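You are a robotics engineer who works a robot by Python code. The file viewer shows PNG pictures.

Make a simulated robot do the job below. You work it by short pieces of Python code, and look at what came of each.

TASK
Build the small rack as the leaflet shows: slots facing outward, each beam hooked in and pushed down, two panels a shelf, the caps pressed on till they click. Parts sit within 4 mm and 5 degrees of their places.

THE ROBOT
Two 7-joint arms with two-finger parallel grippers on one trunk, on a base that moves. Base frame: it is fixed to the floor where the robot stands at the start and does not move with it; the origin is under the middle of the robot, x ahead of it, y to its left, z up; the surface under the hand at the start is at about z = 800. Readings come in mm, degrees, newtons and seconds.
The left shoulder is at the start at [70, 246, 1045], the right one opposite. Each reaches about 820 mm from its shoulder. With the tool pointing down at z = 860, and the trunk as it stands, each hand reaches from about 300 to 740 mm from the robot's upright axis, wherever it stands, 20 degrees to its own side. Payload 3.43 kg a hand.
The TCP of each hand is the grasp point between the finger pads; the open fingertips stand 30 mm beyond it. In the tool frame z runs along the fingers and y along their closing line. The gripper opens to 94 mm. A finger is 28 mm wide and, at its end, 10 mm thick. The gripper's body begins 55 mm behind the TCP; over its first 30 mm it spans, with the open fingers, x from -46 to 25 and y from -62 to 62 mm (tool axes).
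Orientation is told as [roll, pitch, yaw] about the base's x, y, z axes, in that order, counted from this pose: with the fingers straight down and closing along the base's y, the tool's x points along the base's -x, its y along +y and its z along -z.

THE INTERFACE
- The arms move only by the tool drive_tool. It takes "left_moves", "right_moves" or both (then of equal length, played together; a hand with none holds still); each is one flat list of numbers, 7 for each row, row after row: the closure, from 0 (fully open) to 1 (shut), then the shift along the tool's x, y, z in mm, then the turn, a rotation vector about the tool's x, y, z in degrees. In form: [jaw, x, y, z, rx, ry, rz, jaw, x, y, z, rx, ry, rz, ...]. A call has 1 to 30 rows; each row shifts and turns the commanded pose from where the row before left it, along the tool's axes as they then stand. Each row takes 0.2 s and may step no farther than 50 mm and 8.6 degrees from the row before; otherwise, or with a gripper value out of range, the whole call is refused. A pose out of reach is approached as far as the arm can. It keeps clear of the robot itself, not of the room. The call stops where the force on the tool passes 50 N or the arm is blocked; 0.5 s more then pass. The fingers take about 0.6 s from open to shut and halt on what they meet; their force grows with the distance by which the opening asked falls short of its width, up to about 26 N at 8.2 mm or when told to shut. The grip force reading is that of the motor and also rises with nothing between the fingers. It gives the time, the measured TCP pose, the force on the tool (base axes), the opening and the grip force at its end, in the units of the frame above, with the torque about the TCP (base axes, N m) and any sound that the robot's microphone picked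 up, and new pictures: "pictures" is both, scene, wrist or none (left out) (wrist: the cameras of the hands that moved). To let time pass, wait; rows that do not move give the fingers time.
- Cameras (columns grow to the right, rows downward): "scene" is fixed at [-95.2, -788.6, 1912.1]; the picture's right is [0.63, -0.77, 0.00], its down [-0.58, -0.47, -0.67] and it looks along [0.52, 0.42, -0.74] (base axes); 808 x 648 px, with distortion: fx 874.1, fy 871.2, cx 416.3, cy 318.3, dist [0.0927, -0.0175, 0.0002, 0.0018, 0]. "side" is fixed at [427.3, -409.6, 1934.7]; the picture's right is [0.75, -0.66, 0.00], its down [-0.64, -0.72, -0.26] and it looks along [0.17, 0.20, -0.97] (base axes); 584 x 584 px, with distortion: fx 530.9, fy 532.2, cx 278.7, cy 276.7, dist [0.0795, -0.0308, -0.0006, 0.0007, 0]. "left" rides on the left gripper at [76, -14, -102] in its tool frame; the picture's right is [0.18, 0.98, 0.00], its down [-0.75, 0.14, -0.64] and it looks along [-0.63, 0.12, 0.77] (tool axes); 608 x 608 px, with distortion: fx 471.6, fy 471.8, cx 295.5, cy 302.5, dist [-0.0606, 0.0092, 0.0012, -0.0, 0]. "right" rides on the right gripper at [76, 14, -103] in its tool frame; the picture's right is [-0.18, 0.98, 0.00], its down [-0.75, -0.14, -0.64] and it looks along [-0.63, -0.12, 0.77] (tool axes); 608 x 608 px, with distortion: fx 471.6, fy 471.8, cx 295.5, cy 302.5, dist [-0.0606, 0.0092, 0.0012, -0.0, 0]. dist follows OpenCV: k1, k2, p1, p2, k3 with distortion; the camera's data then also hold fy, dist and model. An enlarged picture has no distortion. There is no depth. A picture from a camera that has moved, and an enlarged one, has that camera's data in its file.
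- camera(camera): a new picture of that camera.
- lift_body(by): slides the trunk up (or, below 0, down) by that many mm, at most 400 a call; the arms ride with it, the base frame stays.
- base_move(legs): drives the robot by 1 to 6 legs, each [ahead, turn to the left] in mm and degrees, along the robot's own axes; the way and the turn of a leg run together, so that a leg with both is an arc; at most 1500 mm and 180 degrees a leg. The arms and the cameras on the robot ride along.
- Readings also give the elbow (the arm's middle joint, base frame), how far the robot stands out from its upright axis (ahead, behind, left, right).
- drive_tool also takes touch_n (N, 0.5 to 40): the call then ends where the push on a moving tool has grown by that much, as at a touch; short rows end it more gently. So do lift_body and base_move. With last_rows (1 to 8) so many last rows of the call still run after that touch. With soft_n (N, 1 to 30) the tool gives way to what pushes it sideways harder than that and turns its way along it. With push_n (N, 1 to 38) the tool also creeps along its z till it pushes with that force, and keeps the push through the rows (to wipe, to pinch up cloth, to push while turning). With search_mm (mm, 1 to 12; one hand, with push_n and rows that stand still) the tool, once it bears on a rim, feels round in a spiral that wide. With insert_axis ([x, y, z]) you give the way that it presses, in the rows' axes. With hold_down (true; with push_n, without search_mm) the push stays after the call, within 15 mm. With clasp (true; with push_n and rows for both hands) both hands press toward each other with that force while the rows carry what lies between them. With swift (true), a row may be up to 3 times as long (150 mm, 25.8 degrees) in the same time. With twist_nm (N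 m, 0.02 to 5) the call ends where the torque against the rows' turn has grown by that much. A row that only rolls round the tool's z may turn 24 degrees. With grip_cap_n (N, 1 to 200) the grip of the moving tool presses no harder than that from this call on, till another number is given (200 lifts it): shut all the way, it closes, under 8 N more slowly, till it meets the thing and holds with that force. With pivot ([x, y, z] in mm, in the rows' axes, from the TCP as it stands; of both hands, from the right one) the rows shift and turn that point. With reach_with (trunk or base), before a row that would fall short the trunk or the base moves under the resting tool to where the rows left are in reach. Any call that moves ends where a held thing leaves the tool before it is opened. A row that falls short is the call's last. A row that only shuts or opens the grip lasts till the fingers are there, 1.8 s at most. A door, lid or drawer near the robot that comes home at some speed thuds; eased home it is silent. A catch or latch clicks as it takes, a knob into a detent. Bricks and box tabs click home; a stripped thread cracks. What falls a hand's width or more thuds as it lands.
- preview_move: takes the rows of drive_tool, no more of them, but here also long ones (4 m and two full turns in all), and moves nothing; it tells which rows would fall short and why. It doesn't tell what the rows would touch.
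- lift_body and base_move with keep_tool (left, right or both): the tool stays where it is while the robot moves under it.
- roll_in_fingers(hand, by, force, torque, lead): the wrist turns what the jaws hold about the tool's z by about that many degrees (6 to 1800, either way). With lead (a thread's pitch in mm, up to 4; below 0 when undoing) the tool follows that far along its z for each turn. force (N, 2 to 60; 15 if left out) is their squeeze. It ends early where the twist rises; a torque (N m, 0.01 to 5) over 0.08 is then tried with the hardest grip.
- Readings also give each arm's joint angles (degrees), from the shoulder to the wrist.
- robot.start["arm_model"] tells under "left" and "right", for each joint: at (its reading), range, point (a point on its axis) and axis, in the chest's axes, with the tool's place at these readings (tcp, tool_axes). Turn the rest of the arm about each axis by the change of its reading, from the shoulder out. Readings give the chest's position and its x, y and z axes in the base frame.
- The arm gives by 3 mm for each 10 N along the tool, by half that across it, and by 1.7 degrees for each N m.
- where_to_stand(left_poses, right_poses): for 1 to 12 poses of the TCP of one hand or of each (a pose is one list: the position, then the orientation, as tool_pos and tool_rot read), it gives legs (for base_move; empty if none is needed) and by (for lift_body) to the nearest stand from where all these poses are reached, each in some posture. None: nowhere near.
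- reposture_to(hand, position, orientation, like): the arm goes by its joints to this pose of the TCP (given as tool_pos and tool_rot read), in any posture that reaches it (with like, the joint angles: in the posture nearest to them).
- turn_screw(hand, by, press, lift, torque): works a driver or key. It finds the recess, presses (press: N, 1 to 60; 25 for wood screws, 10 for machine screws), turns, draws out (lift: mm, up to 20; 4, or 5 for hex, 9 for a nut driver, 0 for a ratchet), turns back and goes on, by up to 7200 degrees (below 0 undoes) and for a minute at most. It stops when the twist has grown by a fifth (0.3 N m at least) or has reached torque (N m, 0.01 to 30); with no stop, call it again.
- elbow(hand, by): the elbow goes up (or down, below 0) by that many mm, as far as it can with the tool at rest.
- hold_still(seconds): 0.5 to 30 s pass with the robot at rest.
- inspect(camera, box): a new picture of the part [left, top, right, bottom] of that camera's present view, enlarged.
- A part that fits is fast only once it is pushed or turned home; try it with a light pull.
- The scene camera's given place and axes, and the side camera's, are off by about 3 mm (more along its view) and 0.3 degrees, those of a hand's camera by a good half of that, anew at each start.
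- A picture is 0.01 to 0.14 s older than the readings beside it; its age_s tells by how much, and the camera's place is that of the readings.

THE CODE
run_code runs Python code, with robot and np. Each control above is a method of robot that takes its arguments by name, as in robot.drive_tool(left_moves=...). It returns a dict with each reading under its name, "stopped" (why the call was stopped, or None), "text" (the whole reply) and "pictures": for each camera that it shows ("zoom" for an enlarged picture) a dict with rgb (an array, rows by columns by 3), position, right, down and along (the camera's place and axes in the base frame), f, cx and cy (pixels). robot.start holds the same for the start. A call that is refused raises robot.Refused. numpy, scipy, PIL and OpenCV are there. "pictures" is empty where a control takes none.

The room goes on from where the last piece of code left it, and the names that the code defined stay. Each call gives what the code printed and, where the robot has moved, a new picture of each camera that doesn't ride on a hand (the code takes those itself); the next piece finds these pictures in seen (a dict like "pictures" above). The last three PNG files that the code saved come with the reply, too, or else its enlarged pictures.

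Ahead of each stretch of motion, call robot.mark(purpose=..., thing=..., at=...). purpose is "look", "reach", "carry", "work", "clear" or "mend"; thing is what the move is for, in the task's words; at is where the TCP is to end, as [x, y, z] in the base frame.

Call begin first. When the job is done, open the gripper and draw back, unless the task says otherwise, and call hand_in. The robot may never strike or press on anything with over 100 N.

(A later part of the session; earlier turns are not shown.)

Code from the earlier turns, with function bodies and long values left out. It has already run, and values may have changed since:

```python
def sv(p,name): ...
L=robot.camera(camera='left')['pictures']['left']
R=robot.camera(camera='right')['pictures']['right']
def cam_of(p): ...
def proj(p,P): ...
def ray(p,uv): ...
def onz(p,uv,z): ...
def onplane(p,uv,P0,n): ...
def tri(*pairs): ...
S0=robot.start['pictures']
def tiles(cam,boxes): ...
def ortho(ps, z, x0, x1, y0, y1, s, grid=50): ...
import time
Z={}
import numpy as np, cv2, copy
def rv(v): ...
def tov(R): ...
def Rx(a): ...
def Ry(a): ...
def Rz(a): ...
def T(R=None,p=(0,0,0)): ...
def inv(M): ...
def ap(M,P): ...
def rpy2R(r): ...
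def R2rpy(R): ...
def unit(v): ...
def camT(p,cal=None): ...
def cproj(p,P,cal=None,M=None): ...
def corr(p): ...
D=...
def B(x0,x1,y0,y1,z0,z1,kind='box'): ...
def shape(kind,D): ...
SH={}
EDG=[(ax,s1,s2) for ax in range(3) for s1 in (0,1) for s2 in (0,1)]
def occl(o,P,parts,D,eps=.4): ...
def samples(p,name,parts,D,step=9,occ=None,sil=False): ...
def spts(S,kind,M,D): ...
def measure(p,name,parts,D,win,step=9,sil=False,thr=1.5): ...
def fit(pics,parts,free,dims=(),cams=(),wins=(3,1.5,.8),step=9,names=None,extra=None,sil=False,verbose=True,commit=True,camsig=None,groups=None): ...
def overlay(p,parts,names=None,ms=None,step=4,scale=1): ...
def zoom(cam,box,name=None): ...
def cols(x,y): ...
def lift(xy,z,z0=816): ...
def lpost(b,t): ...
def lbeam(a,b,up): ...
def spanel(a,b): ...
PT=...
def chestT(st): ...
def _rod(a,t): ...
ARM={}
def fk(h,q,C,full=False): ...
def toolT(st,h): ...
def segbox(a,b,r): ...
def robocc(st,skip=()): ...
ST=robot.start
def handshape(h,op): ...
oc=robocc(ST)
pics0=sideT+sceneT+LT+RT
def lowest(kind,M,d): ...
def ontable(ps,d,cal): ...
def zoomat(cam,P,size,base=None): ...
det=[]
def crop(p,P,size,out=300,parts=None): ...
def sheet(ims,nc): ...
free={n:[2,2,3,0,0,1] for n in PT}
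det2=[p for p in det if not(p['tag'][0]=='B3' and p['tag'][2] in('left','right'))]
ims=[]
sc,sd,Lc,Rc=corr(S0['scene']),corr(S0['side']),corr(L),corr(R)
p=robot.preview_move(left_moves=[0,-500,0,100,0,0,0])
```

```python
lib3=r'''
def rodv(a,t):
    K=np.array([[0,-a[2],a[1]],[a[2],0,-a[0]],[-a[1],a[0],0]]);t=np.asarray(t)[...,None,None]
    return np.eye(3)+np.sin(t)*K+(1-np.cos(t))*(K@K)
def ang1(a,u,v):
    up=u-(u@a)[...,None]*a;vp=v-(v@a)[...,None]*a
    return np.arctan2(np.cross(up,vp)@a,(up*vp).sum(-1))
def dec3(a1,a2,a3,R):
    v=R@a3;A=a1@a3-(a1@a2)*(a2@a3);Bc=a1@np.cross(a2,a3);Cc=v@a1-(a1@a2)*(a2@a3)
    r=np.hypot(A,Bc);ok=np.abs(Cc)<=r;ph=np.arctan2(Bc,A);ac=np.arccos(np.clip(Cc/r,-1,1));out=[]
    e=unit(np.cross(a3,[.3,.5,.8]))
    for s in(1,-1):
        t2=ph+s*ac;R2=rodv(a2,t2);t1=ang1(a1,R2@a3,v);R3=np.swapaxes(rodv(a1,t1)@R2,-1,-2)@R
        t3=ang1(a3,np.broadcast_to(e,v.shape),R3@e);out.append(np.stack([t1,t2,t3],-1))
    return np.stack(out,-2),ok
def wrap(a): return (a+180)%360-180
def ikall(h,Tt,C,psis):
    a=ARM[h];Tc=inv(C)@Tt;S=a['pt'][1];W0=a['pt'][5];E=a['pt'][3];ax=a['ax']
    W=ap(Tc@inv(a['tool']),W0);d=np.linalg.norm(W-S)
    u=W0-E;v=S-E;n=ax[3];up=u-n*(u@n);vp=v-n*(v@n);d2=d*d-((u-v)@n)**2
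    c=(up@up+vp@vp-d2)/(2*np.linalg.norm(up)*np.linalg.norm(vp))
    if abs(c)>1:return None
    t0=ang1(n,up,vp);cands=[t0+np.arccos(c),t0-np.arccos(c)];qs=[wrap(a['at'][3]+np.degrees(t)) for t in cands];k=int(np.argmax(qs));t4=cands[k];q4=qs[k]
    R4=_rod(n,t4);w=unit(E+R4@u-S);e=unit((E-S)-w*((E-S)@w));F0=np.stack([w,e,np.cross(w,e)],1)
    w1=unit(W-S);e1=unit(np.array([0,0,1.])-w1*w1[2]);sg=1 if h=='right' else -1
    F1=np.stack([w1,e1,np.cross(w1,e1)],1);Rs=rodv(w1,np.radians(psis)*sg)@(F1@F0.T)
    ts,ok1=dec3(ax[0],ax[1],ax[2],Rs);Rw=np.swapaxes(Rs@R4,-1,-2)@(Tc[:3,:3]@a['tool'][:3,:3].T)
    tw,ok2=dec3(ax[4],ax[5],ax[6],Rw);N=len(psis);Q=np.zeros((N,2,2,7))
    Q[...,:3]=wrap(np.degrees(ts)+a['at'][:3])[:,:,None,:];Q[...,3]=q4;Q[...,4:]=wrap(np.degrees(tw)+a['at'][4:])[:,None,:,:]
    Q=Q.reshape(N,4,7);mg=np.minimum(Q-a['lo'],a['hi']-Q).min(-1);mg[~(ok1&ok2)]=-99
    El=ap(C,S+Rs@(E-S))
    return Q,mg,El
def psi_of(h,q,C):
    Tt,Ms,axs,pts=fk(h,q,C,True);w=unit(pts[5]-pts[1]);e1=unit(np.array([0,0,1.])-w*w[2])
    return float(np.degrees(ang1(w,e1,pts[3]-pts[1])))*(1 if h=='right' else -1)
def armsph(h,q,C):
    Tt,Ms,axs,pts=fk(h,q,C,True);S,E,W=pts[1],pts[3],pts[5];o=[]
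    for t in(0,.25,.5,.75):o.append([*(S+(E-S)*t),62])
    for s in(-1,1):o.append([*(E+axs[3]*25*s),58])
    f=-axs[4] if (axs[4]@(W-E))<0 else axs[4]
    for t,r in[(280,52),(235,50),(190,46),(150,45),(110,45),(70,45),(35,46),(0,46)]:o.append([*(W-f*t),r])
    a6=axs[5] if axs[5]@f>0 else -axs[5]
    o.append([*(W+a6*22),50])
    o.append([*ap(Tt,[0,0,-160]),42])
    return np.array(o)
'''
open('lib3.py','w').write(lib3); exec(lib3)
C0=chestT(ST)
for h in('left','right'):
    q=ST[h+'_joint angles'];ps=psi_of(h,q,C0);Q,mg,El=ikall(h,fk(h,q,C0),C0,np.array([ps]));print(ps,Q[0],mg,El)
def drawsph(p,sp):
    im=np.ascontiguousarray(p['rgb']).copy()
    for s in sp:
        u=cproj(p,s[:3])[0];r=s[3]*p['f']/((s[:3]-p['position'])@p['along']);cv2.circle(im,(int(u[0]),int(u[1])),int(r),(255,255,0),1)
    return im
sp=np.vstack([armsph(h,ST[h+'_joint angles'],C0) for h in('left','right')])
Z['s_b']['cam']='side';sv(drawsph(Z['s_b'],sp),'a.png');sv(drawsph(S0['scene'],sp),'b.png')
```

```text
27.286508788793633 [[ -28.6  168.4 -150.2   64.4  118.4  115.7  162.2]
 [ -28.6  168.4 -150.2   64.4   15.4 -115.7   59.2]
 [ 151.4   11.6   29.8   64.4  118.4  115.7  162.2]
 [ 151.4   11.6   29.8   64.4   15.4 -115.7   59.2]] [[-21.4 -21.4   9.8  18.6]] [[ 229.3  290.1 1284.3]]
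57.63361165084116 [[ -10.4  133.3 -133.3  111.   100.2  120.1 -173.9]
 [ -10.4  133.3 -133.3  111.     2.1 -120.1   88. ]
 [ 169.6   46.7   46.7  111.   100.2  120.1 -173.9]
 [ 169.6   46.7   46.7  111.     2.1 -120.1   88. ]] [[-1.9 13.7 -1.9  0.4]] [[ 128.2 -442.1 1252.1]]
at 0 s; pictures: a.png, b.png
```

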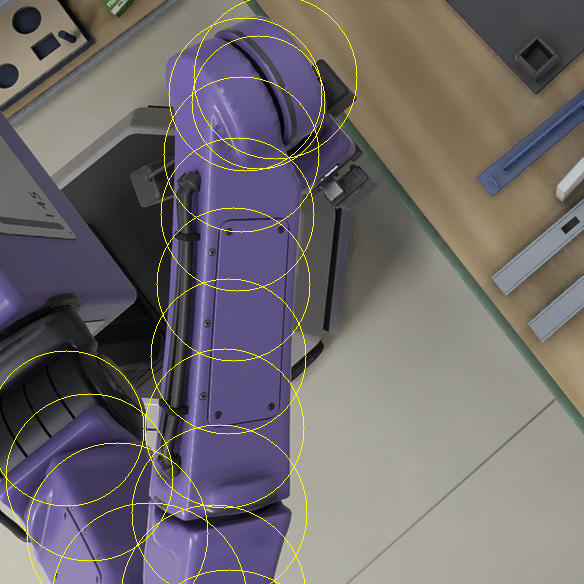

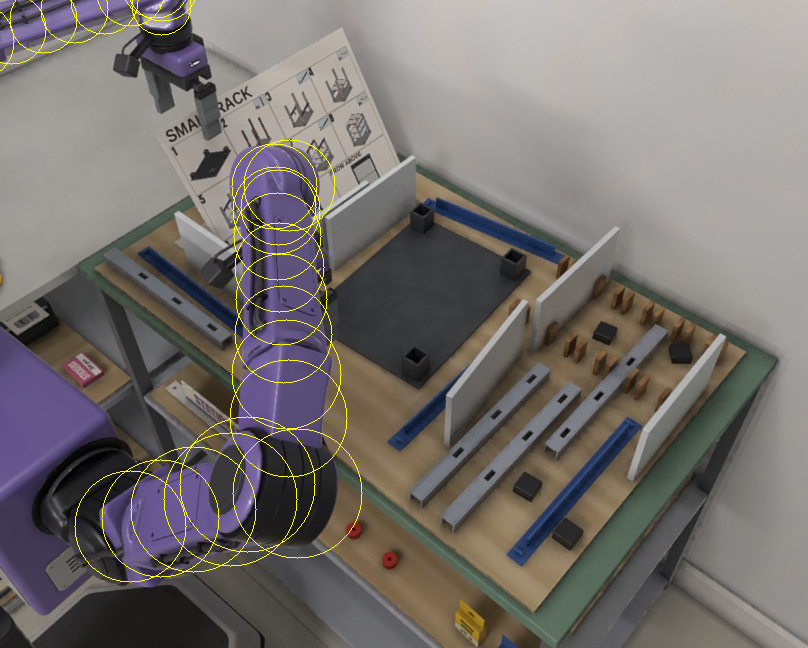

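```python
lib4=r'''
def armsph(h,q,C):
    Tt,Ms,axs,pts=fk(h,q,C,True);S,E,W=pts[1],pts[3],pts[5];o=[]
    for t in(0,.25,.5,.75):o.append([*(S+(E-S)*t),60])
    for s in(-1,1):o.append([*(E+axs[3]*18*s),57])
    f=-axs[4] if (axs[4]@(W-E))<0 else axs[4]
    for t,r in[(280,52),(235,50),(190,46),(150,45),(110,45),(70,45),(35,46),(0,50)]:o.append([*(W-f*t),r])
    o.append([*ap(Tt,[0,0,-155]),42])
    return np.array(o)
def handshape(h,op):
    s=-1 if h=='left' else 1;o=op/2
    bs=[]
    for g in(-1,1):
        for (z0,z1,t) in[(4,30,10),(-55,4,16)]:
            y=sorted([g*o,g*(o+t)]);bs.append(B(-14,14,y[0],y[1],z0,z1))
    bs+=[B(-24,24,-51,51,-108,-55),B(-46,-24,-22,22,-105,-68),B(-36,36,-36,36,-150,-108),B(66,107,s*17-17,s*17+17,-130,-103),B(76,97,s*17-17,s*17+17,-138,-95),B(35,75,s*10-10,s*10+10,-148,-115)]
    return bs
def edgepts(bs,sp=4):
    o=[]
    for lo,hi,k in bs:
        if k!='box':continue
        for ax,s1,s2 in EDG:
            n=max(2,int((hi-lo)[ax]/sp)+1);u=np.zeros((n,3));u[:,(ax+1)%3]=s1;u[:,(ax+2)%3]=s2;u[:,ax]=np.linspace(0,1,n);o.append(lo+u*(hi-lo))
    return np.vstack(o)
def sdf(P,bs):
    d=np.full(len(P),1e9)
    for lo,hi,k in bs:
        if k!='box':continue
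        q=np.maximum(lo-P,P-hi);d=np.minimum(d,np.linalg.norm(np.maximum(q,0),axis=1)+np.minimum(q.max(1),0))
    return d
_EP={}
def ep(key,bs):
    if key not in _EP:
        P=edgepts(bs,4) if max((hi-lo).max() for lo,hi,k in bs)<500 else np.zeros((0,3))
        lo=np.min([b[0] for b in bs],0);hi=np.max([b[1] for b in bs],0);_EP[key]=(P,[(lo,hi,'box')],np.array([[x,y,z] for x in(lo[0],hi[0]) for y in(lo[1],hi[1]) for z in(lo[2],hi[2])]))
    return _EP[key]
def bdist(ka,ba,Ma,kb,bb,Mb,far=60):
    Pa,Aa,Ca=ep(ka,ba);Pb,Ab,Cb=ep(kb,bb);M=inv(Mb)@Ma
    c=ap(M,Ca);gap=np.maximum(c.min(0)-Ab[0][1],Ab[0][0]-c.max(0)).max()
    if gap>far:return gap
    d=far
    if len(Pa):
        P=ap(M,Pa);P=P[sdf(P,Ab)<far]
        if len(P):d=min(d,sdf(P,bb).min())
    if len(Pb):
        P=ap(inv(M),Pb);P=P[sdf(P,Aa)<far]
        if len(P):d=min(d,sdf(P,ba).min())
    return d
def clear_hand(h,Tt,op,obs,skip=(),far=60,only=None):
    bs=handshape(h,op);key=(h,round(op))
    if only=='body':bs=bs[4:];key=(h,'body')
    return sorted([(round(float(bdist(key,bs,Tt,k,shape(k,D),M,far)),1),n) for n,(k,M) in obs.items() if n not in skip])
def clear_part(kind,Mp,obs,skip=(),far=60):
    bs=shape(kind,D);return sorted([(round(float(bdist(kind,bs,Mp,k,shape(k,D),M,far)),1),n) for n,(k,M) in obs.items() if n not in skip])
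def clear_arm(h,q,C,obs,skip=()):
    sp=armsph(h,q,C);return sorted([(round(float((sdf(ap(inv(M),sp[:,:3]),shape(k,D))-sp[:,3]).min()),1),n) for n,(k,M) in obs.items() if n not in skip])
def stand(x,y,th,z=1045): return T(Rz(th),[x,y,z])
'''
open('lib4.py','w').write(lib4); exec(lib4)
TB=T(Rz(-1.62),[383.5,-123,0])
SH['table']=[B(0,575,-479,479,800,812.3),B(-12,608,-522,515,760,800)]
SH['wall']=[B(612,700,-1500,1500,0,2500)]
SH['bench']=[B(-900,700,515,1200,760,802)]
SH['leaf']=[B(0,421,0,3,0,306)]
SH['foot']=[B(0,421,0,190,0,2.5)]
hs=[]
for xx in(765,905):
    for i in range(6):
        for dy in(0,-19.6):
            c=ap(inv(TB),[xx-i*1.6,-289.3-(4 if xx>800 else 0)-56*i+dy,0]);hs.append(B(c[0]-13,c[0]+13,c[1]-4,c[1]+4,812,851))
SH['hold']=hs
ENV={'table':('table',TB),'wall':('wall',TB),'bench':('bench',TB),'leaf':('leaf',T(Rz(-1.9)@Rx(-28.4),[520.5,110.8,814])),'foot':('foot',T(Rz(-1.9),[520.5,110,812.3])),'hold':('hold',TB)}
RK=PT['base'][1].copy(); print(RK, tov(RK[:3,:3]))
def postgoal(n):
    sx=1 if n[0]=='F' else -1; sy=1 if n[1]=='L' else -1
    return RK@T(Rz(0 if sy>0 else 180),[140*sx,100*sy,5])
def beamgoal(side,k): 
    sy=1 if side=='L' else -1
    return RK@T(Rz(0 if sy>0 else 180),[0,112.3*sy,5+95+90*k-9])
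def panelgoal(far,k): return RK@T(None,[63 if far else -63,0,5+95+90*k-9+3+5])
def yz(y,z): z=unit(z);y=unit(np.array(y,float)-z*(z@np.array(y,float)));return np.stack([np.cross(y,z),y,z],1)
def gpost(s,tau,flip):
    t=np.radians(tau);z=np.array([0,-np.cos(t),-np.sin(t)]);R=yz([flip,0,0],z)
    yy=-12+2.5+30*np.cos(t)+14*abs(np.sin(t))
    return T(R,[0,yy,s+(yy-1)*np.tan(t)*.6])
def gbeam(xc,phi,dirx,gap=1.2):
    t=np.radians(phi);z=np.array([dirx*np.sin(t),np.cos(t),0]);x=np.array([dirx*np.cos(t),-np.sin(t),0])
    R=np.stack([x,np.cross(z,x),z],1);corner=np.array([xc,-gap,1.]);return T(R,corner-30*z+14*x)
def best(h,Tt,C,obs,psis=np.arange(-30,181,10.)):
    r=ikall(h,Tt,C,psis)
    if r is None:return None
    Q,mg,El=r;o=[]
    for b in range(4):
        ok=[i for i in range(len(psis)) if mg[i,b]>3 and clear_arm(h,Q[i,b],C,obs)[0][0]>10]
        if ok:o.append((b,[int(psis[i]) for i in ok]))
    return o
obs={**ENV,**{n:PT[n] for n in ['base','A1','A2','A3','A6','B1','B2','C3','C4']},**{n:('post',postgoal(n)) for n in ['NL','NR','FL','FR']}}
for dirx in(1,-1):
    Tt=PT['B3'][1]@gbeam(0,55,dirx); print(dirx,Tt[:3,3],Tt[:3,2],clear_hand('right',Tt,20,obs)[:3])
    for h,ths in(('right',(50,60,75,90)),('left',(-50,-60,-75,-90))):
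        for th in ths:
            for y in(-250,-130,0):
                print(h,th,y,best(h,Tt,stand(80,y,th,1000),obs))
sv(overlay(S0['scene'],{**ENV},['hold','leaf','foot','table'],scale=2,step=2),'a.png')
```

```text
[[   1.    -0.     0.   708.8]
 [   0.     1.     0.  -131.5]
 [   0.     0.     1.   812.3]
 [   0.     0.     0.     1. ]] [0. 0. 2.]
1 [ 921.7 -116.9  844.5] [ 0.1 -0.8 -0.6] [(-4.4, 'A3'), (2.8, 'FL'), (3.5, 'table')]
right 50 -250 None
right 50 -130 None
right 50 0 []
right 60 -250 None
right 60 -130 []
right 60 0 []
right 75 -250 None
right 75 -130 []
right 75 0 []
right 90 -250 []
right 90 -130 []
right 90 0 []
left -50 -250 []
left -50 -130 []
left -50 0 []
left -60 -250 []
left -60 -130 []
left -60 0 []
left -75 -250 None
left -75 -130 []
left -75 0 []
left -90 -250 None
left -90 -130 None
left -90 0 []
-1 [ 925.4 -149.8  844.5] [-0.1  0.8 -0.6] [(3.5, 'table'), (4.9, 'wall'), (13.4, 'base')]
right 50 -250 None
right 50 -130 None
right 50 0 None
right 60 -250 []
right 60 -130 []
right 60 0 None
right 75 -250 []
right 75 -130 None
right 75 0 None
right 90 -250 None
right 90 -130 None
right 90 0 None
left -50 -250 None
left -50 -130 None
left -50 0 None
left -60 -250 None
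left -60 -130 None
left -60 0 None
left -75 -250 []
left -75 -130 None
left -75 0 None
left -90 -250 []
left -90 -130 []
left -90 0 None
at 0 s; pictures: a.png
```

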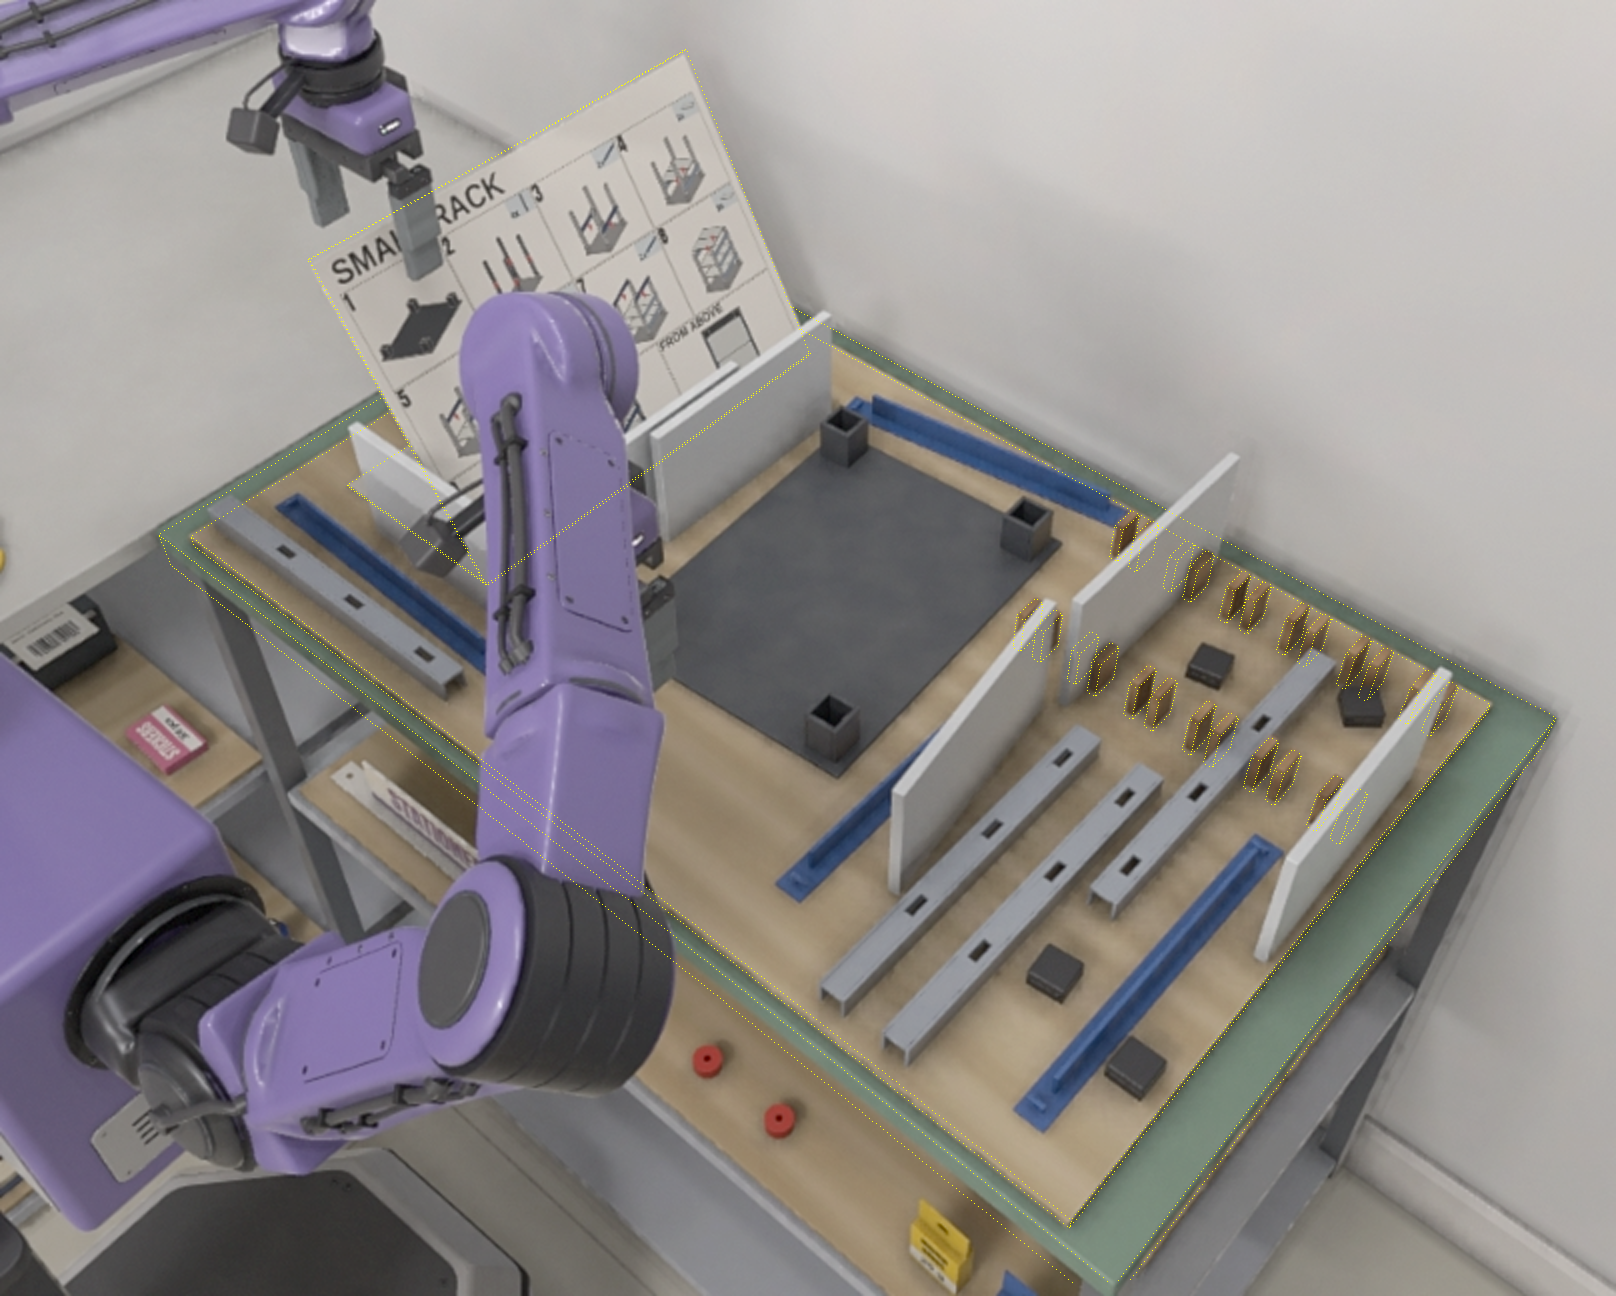

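```python
lib5=r'''
def interp(A,Bm,t,piv=(0,0,0),via=None):
    v=tov(A[:3,:3].T@Bm[:3,:3])
    if via=='long': v=v*(1-360/np.linalg.norm(v))
    R=A[:3,:3]@rv(v*t);c=ap(A,piv)*(1-t)+ap(Bm,piv)*t;return T(R,c-R@np.array(piv,float))
def cost(A,Bm,vs=46,va=8.0): return max(np.linalg.norm(A[:3,3]-Bm[:3,3])/vs,np.linalg.norm(tov(A[:3,:3].T@Bm[:3,:3]))/va)
def mkpath(wps,vs=44,va=7.8,blend=.35,ease=True,piv=(0,0,0)):
    """waypoints -> row poses (start left out); corners are rounded, ends eased"""
    bl=blend if isinstance(blend,(list,tuple)) else [blend]*len(wps)
    n=len(wps)-1;cs=[max(cost(wps[i],wps[i+1],vs,va),1e-6) for i in range(n)];dense=[wps[0]]
    cut=[0]+[min(bl[i-1]*min(cs[i-1],cs[i])*1.4,.49*cs[i-1] if i>1 else .7*cs[i-1],.49*cs[i] if i<n-1 else .7*cs[i]) for i in range(1,n)]+[0]
    for i in range(n):
        a=cut[i]/cs[i];b=1-cut[i+1]/cs[i]
        for t in np.linspace(a,b,max(2,int(cs[i]*(b-a)*4)+2))[1:]:dense.append(interp(wps[i],wps[i+1],t,piv))
        if i<n-1 and cut[i+1]>0:
            P0=interp(wps[i],wps[i+1],b,piv);P2=interp(wps[i+1],wps[i+2],cut[i+1]/cs[i+1],piv)
            for t in np.linspace(0,1,max(4,int(cut[i+1]*8)))[1:]:dense.append(interp(interp(P0,wps[i+1],t,piv),interp(wps[i+1],P2,t,piv),t,piv))
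    s=np.cumsum([0]+[cost(dense[i],dense[i+1],vs,va) for i in range(len(dense)-1)]);tot=s[-1]
    if ease is True: ease=([.5],[.6,.3])
    e0,e1=ease if ease else([],[])
    m=max(0,int(np.ceil(tot-sum(e0)-sum(e1))));st=np.array(list(e0)+[1.]*m+list(e1));st=np.cumsum(st)/st.sum()*tot
    out=[]
    for x in st:
        i=min(np.searchsorted(s,x,side='right')-1,len(dense)-2);out.append(interp(dense[i],dense[i+1],float(np.clip((x-s[i])/max(s[i+1]-s[i],1e-9),0,1))))
    out[-1]=wps[-1].copy();return out
PS=np.arange(-20,181,8.)
def dp(h,poses,C,q0=None,obs=None,maxstep=22,branch=None):
    Cs=C if isinstance(C,list) else [C]*len(poses)
    prevQ=None;val=None;hist=[]
    if q0 is not None:prevQ=np.array([q0],float);val=np.array([40.])
    for k,(Tt,C) in enumerate(zip(poses,Cs)):
        r=ikall(h,Tt,C,PS)
        if r is None:return -99,k,None
        Q,mg,El=r;W=ap(Tt,[0,0,-190]);el=ap(inv(C),El)
        mg=mg.copy();mg[(np.abs(el[:,1])<200)&(el[:,0]<200)]=-50
        mg[(El[:,2]<1000)&(El[:,0]>300)]=-40
        if branch is not None and k==0: mg[:,[b for b in range(4) if b not in branch]]=-99
        Q=Q.reshape(-1,7);mg=mg.ravel();ids=np.where(mg>-3)[0]
        if len(ids)==0:return -50,k,None
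        Q=Q[ids];mg=mg[ids]
        if prevQ is None:v=np.minimum(mg,40);bk=None
        else:
            d=np.abs(Q[:,None]-prevQ[None]).max(-1);c=np.where(d<=maxstep,np.minimum(val[None],mg[:,None])-d*1e-3,-99);bk=c.argmax(1);v=c.max(1)
            if v.max()<-50:return -20,k,None
        hist.append((Q,bk,ids));prevQ,val=Q,v
    j=int(val.argmax());sc=val[j];qs=[]
    for Q,bk,ids in hist[::-1]:
        qs.append(Q[j])
        if bk is not None:j=bk[j]
    return round(float(sc),1),None,np.array(qs[::-1])
def up(M,d): return T(None,d if np.ndim(d) else [0,0,d])@M
def back(M,d): return M@T(None,[0,0,-d])
'''
open('lib5.py','w').write(lib5); exec(lib5)
def postpath(P,goal,G,long=False):
    A=PT[P][1];Bm=up(postgoal(goal),50);piv=inv(G)[:3,3]+inv(G)[:3,:3]@[0,0,155]
    a0=A@G;a1=up(a0,190);b1=up(Bm@G,130);b0=Bm@G
    return [back(a0,60)]+mkpath([a0,a1,b1,b0,up(b0,-50)],ease=None)
t=time.time()
for h,P,goal,sts in [('left','P4','FL',[(78,-130,-45),(78,-130,-70)]),('left','P4','NL',[(0,0,0),(78,-130,-45)]),('left','P1','NL',[(78,-130,-45),(78,-130,-70)]),('left','P1','FL',[(78,-130,-45),(78,-130,-70)]),
   ('right','P3','FR',[(78,-130,45),(78,-130,70)]),('right','P2','NR',[(78,-130,45),(78,-130,0)]),('left','P3','FR',[(78,-200,-70)]),('left','P2','NR',[(78,-200,-70)])]:
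    for s in sts:
        o=[]
        for tau in(15,30,45,60):
            for fl in(1,-1):
                G=gpost(165,tau,fl)
                if G[2,0]<0 and tau>35:continue
                ps=postpath(P,goal,G)
                for z in(1045,1200):
                    sc,k,qs=dp(h,ps,stand(*s,z))
                    if sc>0:o.append((tau,'camup' if G[2,0]>0 else 'camdn',z,sc,'q6%+d'%np.sign(qs[0][5])))
        print(h,P,goal,s,o)
print(time.time()-t)
```

```text
left P4 FL (78, -130, -45) []
left P4 FL (78, -130, -70) []
left P4 NL (0, 0, 0) [(15, 'camdn', 1045, 25.5, 'q6-1'), (15, 'camdn', 1200, 25.9, 'q6-1'), (15, 'camup', 1045, 25.5, 'q6+1'), (15, 'camup', 1200, 25.9, 'q6+1'), (30, 'camdn', 1045, 29.3, 'q6-1'), (30, 'camdn', 1200, 30.3, 'q6-1'), (30, 'camup', 1045, 29.3, 'q6+1'), (30, 'camup', 1200, 30.3, 'q6+1'), (45, 'camup', 1045, 26.5, 'q6+1'), (45, 'camup', 1200, 33.4, 'q6+1'), (60, 'camup', 1045, 19.4, 'q6+1'), (60, 'camup', 1200, 19.1, 'q6+1')]
left P4 NL (78, -130, -45) []
left P1 NL (78, -130, -45) []
left P1 NL (78, -130, -70) []
left P1 FL (78, -130, -45) [(15, 'camdn', 1200, 12.1, 'q6-1'), (30, 'camdn', 1045, 9.4, 'q6-1'), (30, 'camdn', 1200, 17.2, 'q6-1')]
left P1 FL (78, -130, -70) [(15, 'camdn', 1200, 2.8, 'q6-1'), (15, 'camup', 1200, 2.8, 'q6+1'), (45, 'camup', 1200, 17.4, 'q6+1')]
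right P3 FR (78, -130, 45) [(15, 'camdn', 1045, 2.2, 'q6-1'), (15, 'camup', 1045, 8.8, 'q6-1'), (15, 'camup', 1200, 17.3, 'q6-1'), (30, 'camup', 1045, 9.0, 'q6-1'), (30, 'camup', 1200, 0.5, 'q6-1'), (45, 'camup', 1045, 1.6, 'q6-1'), (45, 'camup', 1200, 14.0, 'q6-1'), (60, 'camup', 1045, 7.7, 'q6-1')]
right P3 FR (78, -130, 70) [(15, 'camup', 1200, 10.6, 'q6-1'), (30, 'camup', 1200, 5.6, 'q6-1'), (45, 'camup', 1200, 0.6, 'q6-1')]
right P2 NR (78, -130, 45) [(15, 'camdn', 1200, 9.6, 'q6-1'), (15, 'camup', 1200, 9.6, 'q6-1'), (30, 'camdn', 1045, 1.2, 'q6-1'), (30, 'camdn', 1200, 9.7, 'q6-1'), (30, 'camup', 1045, 0.9, 'q6+1'), (30, 'camup', 1200, 5.4, 'q6-1'), (45, 'camup', 1200, 1.8, 'q6+1'), (60, 'camup', 1200, 6.7, 'q6+1')]
right P2 NR (78, -130, 0) [(15, 'camdn', 1045, 30.9, 'q6-1'), (15, 'camdn', 1200, 32.4, 'q6-1'), (15, 'camup', 1045, 28.8, 'q6+1'), (15, 'camup', 1200, 32.0, 'q6+1'), (30, 'camdn', 1045, 27.0, 'q6-1'), (30, 'camdn', 1200, 38.9, 'q6-1'), (30, 'camup', 1045, 27.1, 'q6+1'), (30, 'camup', 1200, 39.0, 'q6+1'), (45, 'camup', 1045, 11.8, 'q6+1')]
left P3 FR (78, -200, -70) [(15, 'camdn', 1200, 26.5, 'q6+1'), (15, 'camup', 1200, 27.6, 'q6-1'), (30, 'camdn', 1045, 7.6, 'q6+1'), (30, 'camdn', 1200, 15.8, 'q6+1'), (30, 'camup', 1045, 13.1, 'q6-1'), (30, 'camup', 1200, 22.2, 'q6-1'), (45, 'camup', 1045, 8.0, 'q6-1'), (45, 'camup', 1200, 6.8, 'q6-1')]
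left P2 NR (78, -200, -70) [(15, 'camdn', 1200, 3.9, 'q6+1'), (15, 'camup', 1200, 5.6, 'q6-1'), (30, 'camdn', 1200, 3.2, 'q6+1'), (30, 'camup', 1200, 3.2, 'q6+1')]
8.090901136398315
at 0 s; pictures: none, as the robot has not moved
```

```python
def gpanel(flip,off=32,ov=26,yaw=0):
    R=np.stack([[0,flip,0],np.cross([1,0,0],[0,flip,0]),[1,0,0]],1).astype(float)@Ry(yaw)
    return T(R,np.array([-62+ov,-off*flip,0])-30*R[:,2])
def smarg(h,Tt,C):
    r=ikall(h,Tt,C,PS)
    if r is None:return np.array([-99,-99.])
    Q,mg,El=r;el=ap(inv(C),El);mg=mg.copy();mg[(np.abs(el[:,1])<200)&(el[:,0]<200)]=-50;mg[(El[:,2]<1000)&(El[:,0]>300)]=-40
    mg=mg[:,2:]   # shoulder branch as at the start
    return mg.max(0)   # q6>0, q6<0
print(ikall('left',toolT(ST,'left'),C0,np.array([30.]))[0][0])
def table(h,poses,ys=(-400,-300,-200,-100,0),ths=None,zs=(950,1045,1150,1250)):
    ths=ths or ((15,0,-15,-30,-45,-60,-75) if h=='left' else (-15,0,15,30,45,60,75))
    s='      '+''.join('%9d'%t for t in ths)+'\n'
    for y in ys:
        s+='%6d'%y
        for th in ths:
            b=max((min(max(smarg(h,p,stand(78,y,th,z)).max() for p in alt) for alt in poses),z) for z in zs)
            s+='%4d/%4d'%b if b[0]>0 else '        -'
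        s+='\n'
    return s
t=time.time()
for h in('left','right'):
    print('B3',h);print(table(h,[[PT['B3'][1]@gbeam(-30,ph,d) for ph in(0,25,50) for d in(1,-1)]]))
for h,g in(('left','FL'),('left','FR'),('right','FR'),('right','FL')):
    print(g,h);print(table(h,[[postgoal(g)@gpost(165,tau,fl) for tau in(30,50) for fl in(1,-1)]]))
print(time.time()-t)
```

```text
[[ -29.6  167.1 -147.8   64.3  115.8  116.5  162.9]
 [ -29.6  167.1 -147.8   64.3   13.7 -116.5   60.8]
 [ 150.4   12.9   32.2   64.3  115.8  116.5  162.9]
 [ 150.4   12.9   32.2   64.3   13.7 -116.5   60.8]]
B3 left
             15        0      -15      -30      -45      -60      -75
  -400        -        -        -        -        -  29/ 950  17/1045
  -300        -        -        -        -  21/1045  38/1045  35/1045
  -200        -        -        -        -  33/1045  45/1045  39/1150
  -100        -        -        -        -  41/ 950  46/1045  45/1150
     0        -        -        -        -  39/ 950  52/1045  47/1150

B3 right
            -15        0       15       30       45       60       75
  -400        -        -        -        -        -        -  27/ 950
  -300        -        -        -        -        -  25/ 950  38/1045
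  -200        -        -        -        -        -  36/1045  42/1045
  -100        -        -        -        -        -  44/1045  46/1045
     0        -        -        -        -  27/1045  47/1045  47/1150

FL left
             15        0      -15      -30      -45      -60      -75
  -400        -        -        -        -        -        -        -
  -300        -        -        -  16/1150  33/1150  15/1150        -
  -200        -        -        -  45/1150  52/1250  36/1250  22/1250
  -100        -        -        -  53/1150  54/1250  45/1250  33/1250
     0        -        -        -  54/1045  66/1250  48/1250  41/1250

FR left
             15        0      -15      -30      -45      -60      -75
  -400        -        -        -  32/1150  56/1250  60/1250  47/1250
  -300        -        -        -        -  49/1150  54/1250  56/1250
  -200        -        -        -        -        -  48/1250  50/1250
  -100        -        -        -        -        -  14/1150  48/1150
     0        -        -        -        -        -        -        -

FR right
            -15        0       15       30       45       60       75
  -400        -        -        -  25/1045  58/1045  62/1250  44/1250
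  -300        -        -        -  41/1045  63/1150  51/1250  43/1250
  -200        -        -        -  45/1150  59/1045  52/1250  35/1250
  -100        -        -        -  41/1150  51/1250  36/1250  26/1250
     0        -        -        -  16/1150  37/1150  22/1250        -

FL right
            -15        0       15       30       45       60       75
  -400        -        -        -        -        -        -        -
  -300        -        -        -        -        -        -        -
  -200        -        -        -        -        -        -  45/1150
  -100        -        -        -        -        -  48/1150  52/1250
     0        -        -        -        -  48/1150  52/1250  56/1250

1.6346619129180908
at 0 s; pictures: none, as the robot has not moved
```

```python
def ppath(P,goal,G,hl=170):
    A=PT[P][1];Bm=up(postgoal(goal),50)
    a0=A@G;a1=up(a0,hl);b0=Bm@G;b1=up(b0,115)
    return [back(a0,60)]+mkpath([a0,a1,b1,b0,up(b0,-50)],ease=None)
B3down=T(cols([0,-1,0],[0,0,-1]),[425,-135,PT['B3'][1][2,3]])
def b3path(G):
    a0=PT['B3'][1]@G;b0=B3down@G
    return [up(a0,80)]+mkpath([a0,up(a0,90),up(b0,90),b0],ease=None)
t=time.time()
for y,th in[(-170,-55),(-200,-45),(-200,-55),(-230,-50),(-230,-60),(-260,-50)]:
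  for z in(1100,1170,1240):
    C=stand(78,y,th,z);s='%d %d %d: '%(y,th,z)
    o=[(dp('left',b3path(gbeam(0,ph,1)),C,branch=[3])[0],ph) for ph in(0,25,45)];s+='B3 %s '%(max(o),)
    for P,goal in[('P3','FR'),('P1','FR'),('P1','FL'),('P2','FL'),('P3','FL')]:
        o=[]
        for tau in(15,30,45):
            for fl in(1,-1):
                G=gpost(165,tau,fl)
                if G[2,0]<0 and tau>35:continue
                o.append((dp('left',ppath(P,goal,G),C,branch=[3])[0],tau,'U' if G[2,0]>0 else 'D'))
        s+='%s>%s %s '%(P,goal,max(o))
    print(s)
print(time.time()-t)
```

```text
-170 -55 1100: B3 (-50, 45) P3>FR (-99, 45, 'U') P1>FR (-99, 45, 'U') P1>FL (12.6, 15, 'D') P2>FL (22.9, 15, 'D') P3>FL (15.3, 30, 'U') 
-170 -55 1170: B3 (-50, 45) P3>FR (25.1, 45, 'U') P1>FR (26.5, 45, 'U') P1>FL (22.1, 30, 'D') P2>FL (25.3, 30, 'D') P3>FL (16.4, 30, 'U') 
-170 -55 1240: B3 (-50, 25) P3>FR (19.9, 45, 'U') P1>FR (19.9, 45, 'U') P1>FL (20.1, 30, 'D') P2>FL (20.6, 30, 'D') P3>FL (27.6, 15, 'U') 
-200 -45 1100: B3 (-50, 45) P3>FR (-99, 45, 'U') P1>FR (-99, 45, 'U') P1>FL (10.8, 30, 'D') P2>FL (11.4, 30, 'D') P3>FL (19.5, 15, 'U') 
-200 -45 1170: B3 (-50, 25) P3>FR (-99, 45, 'U') P1>FR (-99, 45, 'U') P1>FL (15.7, 30, 'D') P2>FL (16.9, 30, 'D') P3>FL (25.7, 15, 'U') 
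-200 -45 1240: B3 (-99, 45) P3>FR (-99, 45, 'U') P1>FR (-99, 45, 'U') P1>FL (20.5, 30, 'D') P2>FL (21.2, 30, 'D') P3>FL (24.6, 30, 'U') 
-200 -55 1100: B3 (-50, 45) P3>FR (14.4, 45, 'U') P1>FR (20.9, 45, 'U') P1>FL (22.2, 15, 'D') P2>FL (24.0, 15, 'D') P3>FL (13.3, 30, 'U') 
-200 -55 1170: B3 (-50, 45) P3>FR (32.6, 45, 'U') P1>FR (26.2, 45, 'U') P1>FL (21.0, 30, 'D') P2>FL (14.2, 30, 'D') P3>FL (16.8, 30, 'U') 
-200 -55 1240: B3 (-50, 25) P3>FR (33.5, 45, 'U') P1>FR (34.5, 45, 'U') P1>FL (19.0, 30, 'D') P2>FL (19.3, 30, 'D') P3>FL (25.7, 45, 'U') 
-230 -50 1100: B3 (-50, 45) P3>FR (-50, 30, 'D') P1>FR (21.1, 45, 'U') P1>FL (23.3, 15, 'D') P2>FL (9.6, 30, 'D') P3>FL (14.2, 30, 'U') 
-230 -50 1170: B3 (-50, 25) P3>FR (34.2, 45, 'U') P1>FR (28.3, 45, 'U') P1>FL (14.5, 30, 'D') P2>FL (20.5, 15, 'D') P3>FL (15.0, 30, 'U') 
-230 -50 1240: B3 (-99, 45) P3>FR (32.5, 45, 'U') P1>FR (32.5, 45, 'U') P1>FL (10.1, 30, 'D') P2>FL (-20, 45, 'U') P3>FL (8.7, 30, 'D') 
-230 -60 1100: B3 (-50, 45) P3>FR (23.7, 30, 'U') P1>FR (19.0, 45, 'U') P1>FL (-2.6, 30, 'D') P2>FL (18.2, 15, 'D') P3>FL (1.9, 45, 'U') 
-230 -60 1170: B3 (-20, 45) P3>FR (29.1, 30, 'U') P1>FR (24.0, 45, 'U') P1>FL (1.4, 30, 'D') P2>FL (7.7, 30, 'D') P3>FL (25.5, 30, 'U') 
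-230 -60 1240: B3 (-20, 25) P3>FR (36.7, 30, 'U') P1>FR (29.3, 45, 'U') P1>FL (-20, 45, 'U') P2>FL (-20, 45, 'U') P3>FL (24.3, 45, 'U') 
-260 -50 1100: B3 (-50, 45) P3>FR (28.8, 45, 'U') P1>FR (19.4, 45, 'U') P1>FL (8.8, 30, 'D') P2>FL (9.1, 30, 'D') P3>FL (9.7, 30, 'U') 
-260 -50 1170: B3 (-50, 25) P3>FR (33.1, 30, 'U') P1>FR (25.1, 30, 'U') P1>FL (14.1, 30, 'D') P2>FL (24.0, 30, 'D') P3>FL (15.2, 30, 'U') 
-260 -50 1240: B3 (-99, 45) P3>FR (31.6, 45, 'U') P1>FR (33.2, 45, 'U') P1>FL (-20, 45, 'U') P2>FL (-20, 45, 'U') P3>FL (4.2, 45, 'U') 
40.01457643508911
at 0 s; pictures: none, as the robot has not moved
```

```python
def checkpath(h,poses,C,ops,obs,held=None,G=None,skip=(),q0=None,branch=None,lim=25,qs=None):
    if qs is None:
        sc,k,qs=dp(h,poses,C,q0=q0,branch=branch)
        print('margin',sc,'fail at',k,'of',len(poses))
    ops=ops if np.ndim(ops) else [ops]*len(poses)
    w={}
    for i,Tt in enumerate(poses):
        L_=[('hand',c) for c in clear_hand(h,Tt,ops[i],obs,skip=tuple(skip)+((held,) if held else ()),far=lim+5)]
        if held: L_+=[('part',c) for c in clear_part(PT[held][0],Tt@inv(G),obs,skip=tuple(skip)+(held,),far=lim+5)]
        if qs is not None: L_+=[('arm',c) for c in clear_arm(h,qs[i],C,obs,skip=tuple(skip)+((held,) if held else ()))]
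        for a,(d,n) in L_:
            if d<lim and ((a,n) not in w or d<w[(a,n)][0]): w[(a,n)]=(d,i)
    print('  '+'; '.join('%s-%s %.1f@%d'%(a,n,d,i) for (a,n),(d,i) in sorted(w.items(),key=lambda x:x[1][0])))
    if qs is not None: print('  q first',qs[0],'last',qs[-1],'psi',[round(psi_of(h,q,C)) for q in qs[::max(1,len(qs)//8)]])
    return qs
B3down=RK@T(cols([1,0,0],[0,0,-1]),[0,0,5+2.4])
def b3path(G):
    a0=PT['B3'][1]@G;b0=B3down@G
    return [up(a0,80)]+mkpath([a0,up(a0,[-10,0,75]),up(a0,[-150,-20,80]),up(b0,70),b0],ease=None)
t=time.time()
for y,th in[(-170,-55),(-200,-55),(-200,-62)]:
  for z in(1100,1140,1180):
    C=stand(78,y,th,z);s='%d %d %d: '%(y,th,z)
    o=[(dp('left',b3path(gbeam(0,ph,1)),C,branch=[3])[0],ph) for ph in(0,20)];s+='B3 %s '%(o,)
    for P,goal in[('P2','FR'),('P3','FR'),('P2','FL'),('P3','FL')]:
        o=[]
        for tau in(20,30,45):
            for fl in(1,-1):
                G=gpost(170,tau,fl)
                if G[2,0]<0 and tau>35:continue
                o.append((dp('left',ppath(P,goal,G),C,branch=[3])[0],tau,'U' if G[2,0]>0 else 'D'))
        s+='%s>%s %s '%(P,goal,max(o))
    print(s)
OBS=lambda:{**ENV,**PT}
C=stand(78,-200,-55,1140);G=gbeam(0,0,1)
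checkpath('left',b3path(G)[1:],C,4,OBS(),'B3',G,branch=[3]);
print(time.time()-t)
```

```text
-170 -55 1100: B3 [(-20, 0), (16.4, 20)] P2>FR (-99, 45, 'U') P3>FR (-99, 45, 'U') P2>FL (10.0, 30, 'D') P3>FL (15.1, 30, 'U') 
-170 -55 1140: B3 [(-1.4, 0), (16.7, 20)] P2>FR (15.9, 45, 'U') P3>FR (-99, 45, 'U') P2>FL (12.6, 30, 'D') P3>FL (17.0, 20, 'U') 
-170 -55 1180: B3 [(2.8, 0), (18.8, 20)] P2>FR (27.2, 45, 'U') P3>FR (26.6, 45, 'U') P2>FL (22.7, 30, 'D') P3>FL (20.4, 20, 'U') 
-200 -55 1100: B3 [(-1.1, 0), (15.8, 20)] P2>FR (20.3, 45, 'U') P3>FR (10.1, 45, 'U') P2>FL (13.3, 30, 'D') P3>FL (13.1, 30, 'U') 
-200 -55 1140: B3 [(3.1, 0), (9.4, 20)] P2>FR (26.6, 45, 'U') P3>FR (30.3, 45, 'U') P2>FL (12.0, 30, 'D') P3>FL (18.8, 45, 'U') 
-200 -55 1180: B3 [(7.4, 0), (18.3, 20)] P2>FR (29.8, 45, 'U') P3>FR (31.8, 45, 'U') P2>FL (15.0, 30, 'D') P3>FL (16.4, 30, 'U') 
-200 -62 1100: B3 [(4.2, 0), (13.9, 20)] P2>FR (23.1, 45, 'U') P3>FR (20.0, 30, 'U') P2>FL (-0.9, 30, 'D') P3>FL (17.9, 45, 'U') 
-200 -62 1140: B3 [(8.6, 0), (15.1, 20)] P2>FR (25.1, 45, 'U') P3>FR (27.6, 30, 'U') P2>FL (17.6, 20, 'D') P3>FL (20.9, 20, 'U') 
-200 -62 1180: B3 [(13.2, 0), (16.6, 20)] P2>FR (26.7, 45, 'U') P3>FR (31.6, 30, 'U') P2>FL (2.5, 30, 'D') P3>FL (11.0, 20, 'U') 
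margin 3.1 fail at None of 17
  part-base 0.0@16; part-A3 1.4@1; hand-base 3.6@16; part-table 5.0@16; part-hold 5.2@0; hand-table 8.6@16; hand-wall 21.9@0
  q first [110.9  42.2 -35.1  42.3  43.8 -77.5 114. ] last [135.5  22.  -47.1 108.3  48.2 -37.3 164.5] psi [-20, -20, -20, -20, -20, -20, -20, -20, -20]
14.53909420967102
at 0 s; pictures: none, as the robot has not moved
```

```python
def b3path(G,Bd=None):
    a0=PT['B3'][1]@G;b0=(B3down if Bd is None else Bd)@G
    return [up(a0,80)]+mkpath([a0,up(a0,[0,0,62]),up(a0,[-45,-30,75]),up(b0,70),b0],ease=None)
def rel(Tt,Ca,Cb): return Cb@inv(Ca)@Tt
FL180=T(Rz(180))
for y,th,z in[(-190,-55,1150),(-190,-58,1180)]:
    C=stand(78,y,th,z);print(y,th,z)
    for ph in(0,20):
        for d in(1,-1):
          for fl in(0,1):
            G=gbeam(0,ph,d)@(FL180 if fl else np.eye(4))
            for br in(2,3):
                sc,k,qs=dp('left',b3path(G),C,branch=[br])
                if sc>10:print('B3',ph,d,fl,br,sc,qs[0],qs[-1])
    for P,goal in[('P2','FR'),('P3','FR'),('P2','FL'),('P3','FL')]:
        for tau in(20,30,45):
            for fl in(1,-1):
                G=gpost(170,tau,fl)
                if G[2,0]<0 and tau>35:continue
                for br in(2,3):
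                    sc,k,qs=dp('left',ppath(P,goal,G),C,branch=[br])
                    if sc>14:print(P,goal,tau,fl,'U' if G[2,0]>0 else 'D',br,sc,qs[0],qs[-1])
```

```text
-190 -55 1150
B3 0 1 0 2 19.6 [110.1  68.2  41.8  39.4  90.   93.1 -91.4] [136.6 122.5  44.  107.6  29.3 113.8  13.7]
B3 0 1 1 3 28.4 [112.4  41.4 -36.2  39.4  45.1 -82.5 -62.6] [133.6  22.  -45.1 107.5  48.8 -36.3 -15. ]
B3 0 -1 0 3 26.3 [115.1  42.8 -38.7  42.5  44.6 -80.8 -66.4] [135.5  19.6 -45.2 114.   52.1 -32.9 -20.1]
B3 20 1 0 2 17.6 [118.7  79.4  39.9  45.1 104.2  84.9 -96.9] [118.  126.   51.4 123.8  22.9  92.3  35.9]
B3 20 1 0 3 15.4 [117.5  46.4 -41.8  45.1  66.8 -82.2 100.9] [153.6  33.3 -42.3 123.8  44.    8.6 135.7]
B3 20 1 1 3 17.6 [118.7  79.4  39.9  45.1 -26.7 -84.8 -47.8] [ 118.   126.    51.4  123.8 -102.1  -92.3   90.9]
B3 20 -1 0 3 24.1 [104.4  40.3 -29.8  29.7  28.3 -92.5 -47.4] [128.6  27.2 -43.5  94.9  44.2 -64.9   4.4]
B3 20 -1 1 2 13.8 [106.8  44.3 -16.   29.7 136.5  93.2 -99.1] [153.9  51.8 -34.7  95.  140.1  63.7   2.8]
P2 FR 30 1 D 2 16.8 [  85.    55.2   83.1   80.8   86.1  103.3 -137.2] [  96.1   21.   -22.3   22.4   99.3  133.1 -110.9]
P2 FR 30 -1 U 2 16.8 [109.1  48.   46.6  80.8 113.3  88.4  40. ] [ 96.1  21.  -22.2  22.3  99.3 133.2  69. ]
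P2 FR 30 -1 U 3 16.8 [109.1  48.   46.6  80.8 -14.8 -88.4 -88.1] [  96.1   21.   -22.2   22.3   17.5 -133.1  -12.8]
P2 FR 45 -1 U 2 28.0 [ 96.4  44.2  53.3  62.3 116.8 106.5  21.1] [112.8  24.4 -14.1  41.4 107.7 114.3  86.2]
P2 FR 45 -1 U 3 28.0 [ 100.9   41.3   43.6   62.3   10.5 -104.2  -95.8] [ 112.8   24.4  -14.1   41.4    3.3 -114.3  -18.2]
P3 FR 45 -1 U 3 29.8 [  55.    45.   113.1   98.8 -116.  -122.8  140.8] [ 110.4   18.7  -28.1   41.4   16.4 -110.9  -24.7]
P2 FL 20 1 D 3 24.9 [115.5  48.8  43.7  90.9 -27.7 -80.2  98.5] [ 139.3  115.3   63.8   46.5   -6.6 -119.8  -50.9]
P2 FL 20 -1 U 2 24.8 [115.5  48.8  43.7  90.9 106.7  80.2  52.8] [ 139.3  115.3   63.7   46.5   91.8  119.9 -132.5]
P2 FL 45 -1 U 2 26.9 [ 78.4  48.8  86.5  62.3  90.5 117.1  24.5] [  85.   111.4   88.7   59.8  108.8  100.3 -120.2]
P3 FL 20 1 D 2 36.3 [ 70.4  49.4 106.2  86.6  22.1 109.3  53.6] [107.2 109.2  64.5  46.5 126.  110.6  42.7]
P3 FL 20 1 D 3 36.3 [  70.4   49.4  106.2   86.6  -87.5 -109.3  -56. ] [  86.9  106.5   69.3   46.5   31.7 -109.   -72.2]
P3 FL 20 -1 U 2 36.3 [  79.3   50.4   93.9   86.6   31.2  103.1 -120.9] [ 116.1  110.7   63.3   46.5  117.8  112.1 -135.4]
P3 FL 20 -1 U 3 36.3 [  70.4   49.4  106.2   86.6  -87.5 -109.3  124. ] [  87.   106.5   69.2   46.5   31.7 -109.   107.8]
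P3 FL 30 1 D 2 29.9 [ 67.7  49.2 105.3  93.3   9.1 112.3  58.8] [ 86.  109.5  78.6  52.3 128.3 103.5  47.3]
P3 FL 30 1 D 3 29.9 [  67.7   49.2  105.3   93.3  -97.6 -112.2  -47.9] [  74.7  108.8   82.3   52.3   20.1 -102.2  -71.6]
P3 FL 30 -1 U 2 29.9 [  67.8   49.2  105.3   93.3    9.1  112.2 -121.3] [  86.   109.4   78.6   52.2  128.3  103.5 -132.7]
P3 FL 30 -1 U 3 29.9 [  67.8   49.2  105.3   93.3  -97.6 -112.2  132.1] [  74.7  108.8   82.2   52.2   20.1 -102.3  108.4]
-190 -58 1180
B3 0 1 0 2 20.1 [117.5  68.4  18.6  41.1 108.8  83.6 -91.1] [125.  123.1  47.9 106.5  37.5 101.8  19.6]
B3 0 1 1 3 30.3 [111.2  45.6 -36.1  41.1  43.9 -78.  -65.9] [131.1  28.3 -45.8 106.4  51.5 -32.6 -20.9]
B3 0 -1 0 3 28.2 [113.7  47.3 -38.6  43.7  43.6 -76.6 -69.5] [132.8  26.1 -46.  112.8  56.2 -29.2 -27.3]
B3 0 -1 1 2 28.2 [116.1  76.9  34.4  43.7  90.6  88.3 -91.4] [ 68.7 113.2  81.  112.8  66.9  71.   40.2]
B3 0 -1 1 3 13.0 [113.8  47.3 -38.6  43.7  43.6 -76.6 110.5] [132.8  26.1 -46.  112.8  56.2 -29.2 152.7]
B3 20 1 0 2 18.3 [ 80.2  86.   84.2  45.2  95.5  85.  -97.2] [108.2 127.   53.  122.3  26.5  81.4  43.3]
B3 20 1 0 3 18.3 [115.8  51.2 -41.3  45.2  66.5 -79.4  97.4] [133.6  23.9 -44.8 122.3 134.4 -19.1  72.4]
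B3 20 1 1 3 18.3 [ 80.3  86.   84.1  45.2 -35.3 -85.  -47.9] [ 108.2  127.    53.   122.3 -106.9  -81.4   89.9]
B3 20 -1 0 3 25.5 [103.5  44.  -29.7  32.7  25.9 -86.8 -49.8] [126.2  33.2 -43.8  93.8  43.5 -61.    1.4]
B3 20 -1 1 2 17.9 [105.1  60.3  22.8  32.7  94.4  95.4 -91.2] [142.1 122.6  39.   93.8  32.4 128.8  -1.3]
P2 FR 30 1 D 2 27.9 [  90.3   58.6   70.6   82.5   94.7   94.1 -136.5] [  98.5   25.4  -15.7   30.6   97.6  125.4 -100.5]
P2 FR 30 -1 U 2 27.9 [ 99.7  56.1  57.   82.6 103.8  88.9  42.6] [ 98.5  25.4 -15.7  30.6  97.5 125.4  79.5]
P2 FR 30 -1 U 3 27.9 [ 99.7  56.1  57.   82.6 -23.9 -88.9 -85.1] [  98.5   25.4  -15.7   30.6    5.7 -125.4  -12.3]
P2 FR 45 -1 U 2 27.3 [ 93.3  48.6  53.8  63.6 116.9 102.8  21.3] [114.4  34.5  -1.7  46.5  93.2 113.2  93.6]
P2 FR 45 -1 U 3 28.6 [ 108.6   16.3   -9.4   63.6   60.6 -102.  -125.2] [ 110.5   21.6  -29.    46.5   12.9 -103.9  -26.2]
P3 FR 30 1 D 2 25.5 [82.6 54.2 81.  95.  24.4 97.9 74.5] [  97.7   23.3  -23.    30.6  106.1  123.6 -101.1]
P3 FR 30 -1 U 3 25.5 [124.4  24.2  16.4  94.9 -75.4 -53.  130.8] [  97.6   23.3  -23.    30.6   12.1 -123.6  -15. ]
P3 FR 45 -1 U 3 30.8 [  48.7   48.2  115.9   99.6 -120.4 -119.6  140.9] [ 114.4   34.5   -1.7   46.5  -12.4 -113.2  -12. ]
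P2 FL 45 -1 U 2 23.2 [ 93.3  48.6  53.8  63.6 116.9 102.8  21.3] [  71.9  113.8   85.4   58.3  125.6   94.3 -126.9]
P3 FL 45 -1 U 2 23.4 [109.1  36.8  38.1  99.6  31.9  85.9 -74. ] [ 136.7  119.5   75.    58.3   60.9  121.6 -125.3]
P3 FL 45 -1 U 3 23.4 [  48.7   48.2  115.9   99.6 -120.4 -119.6  140.9] [ 82.  114.2  82.9  58.3  -4.5 -96.7 113.9]
at 0 s; pictures: none, as the robot has not moved
```

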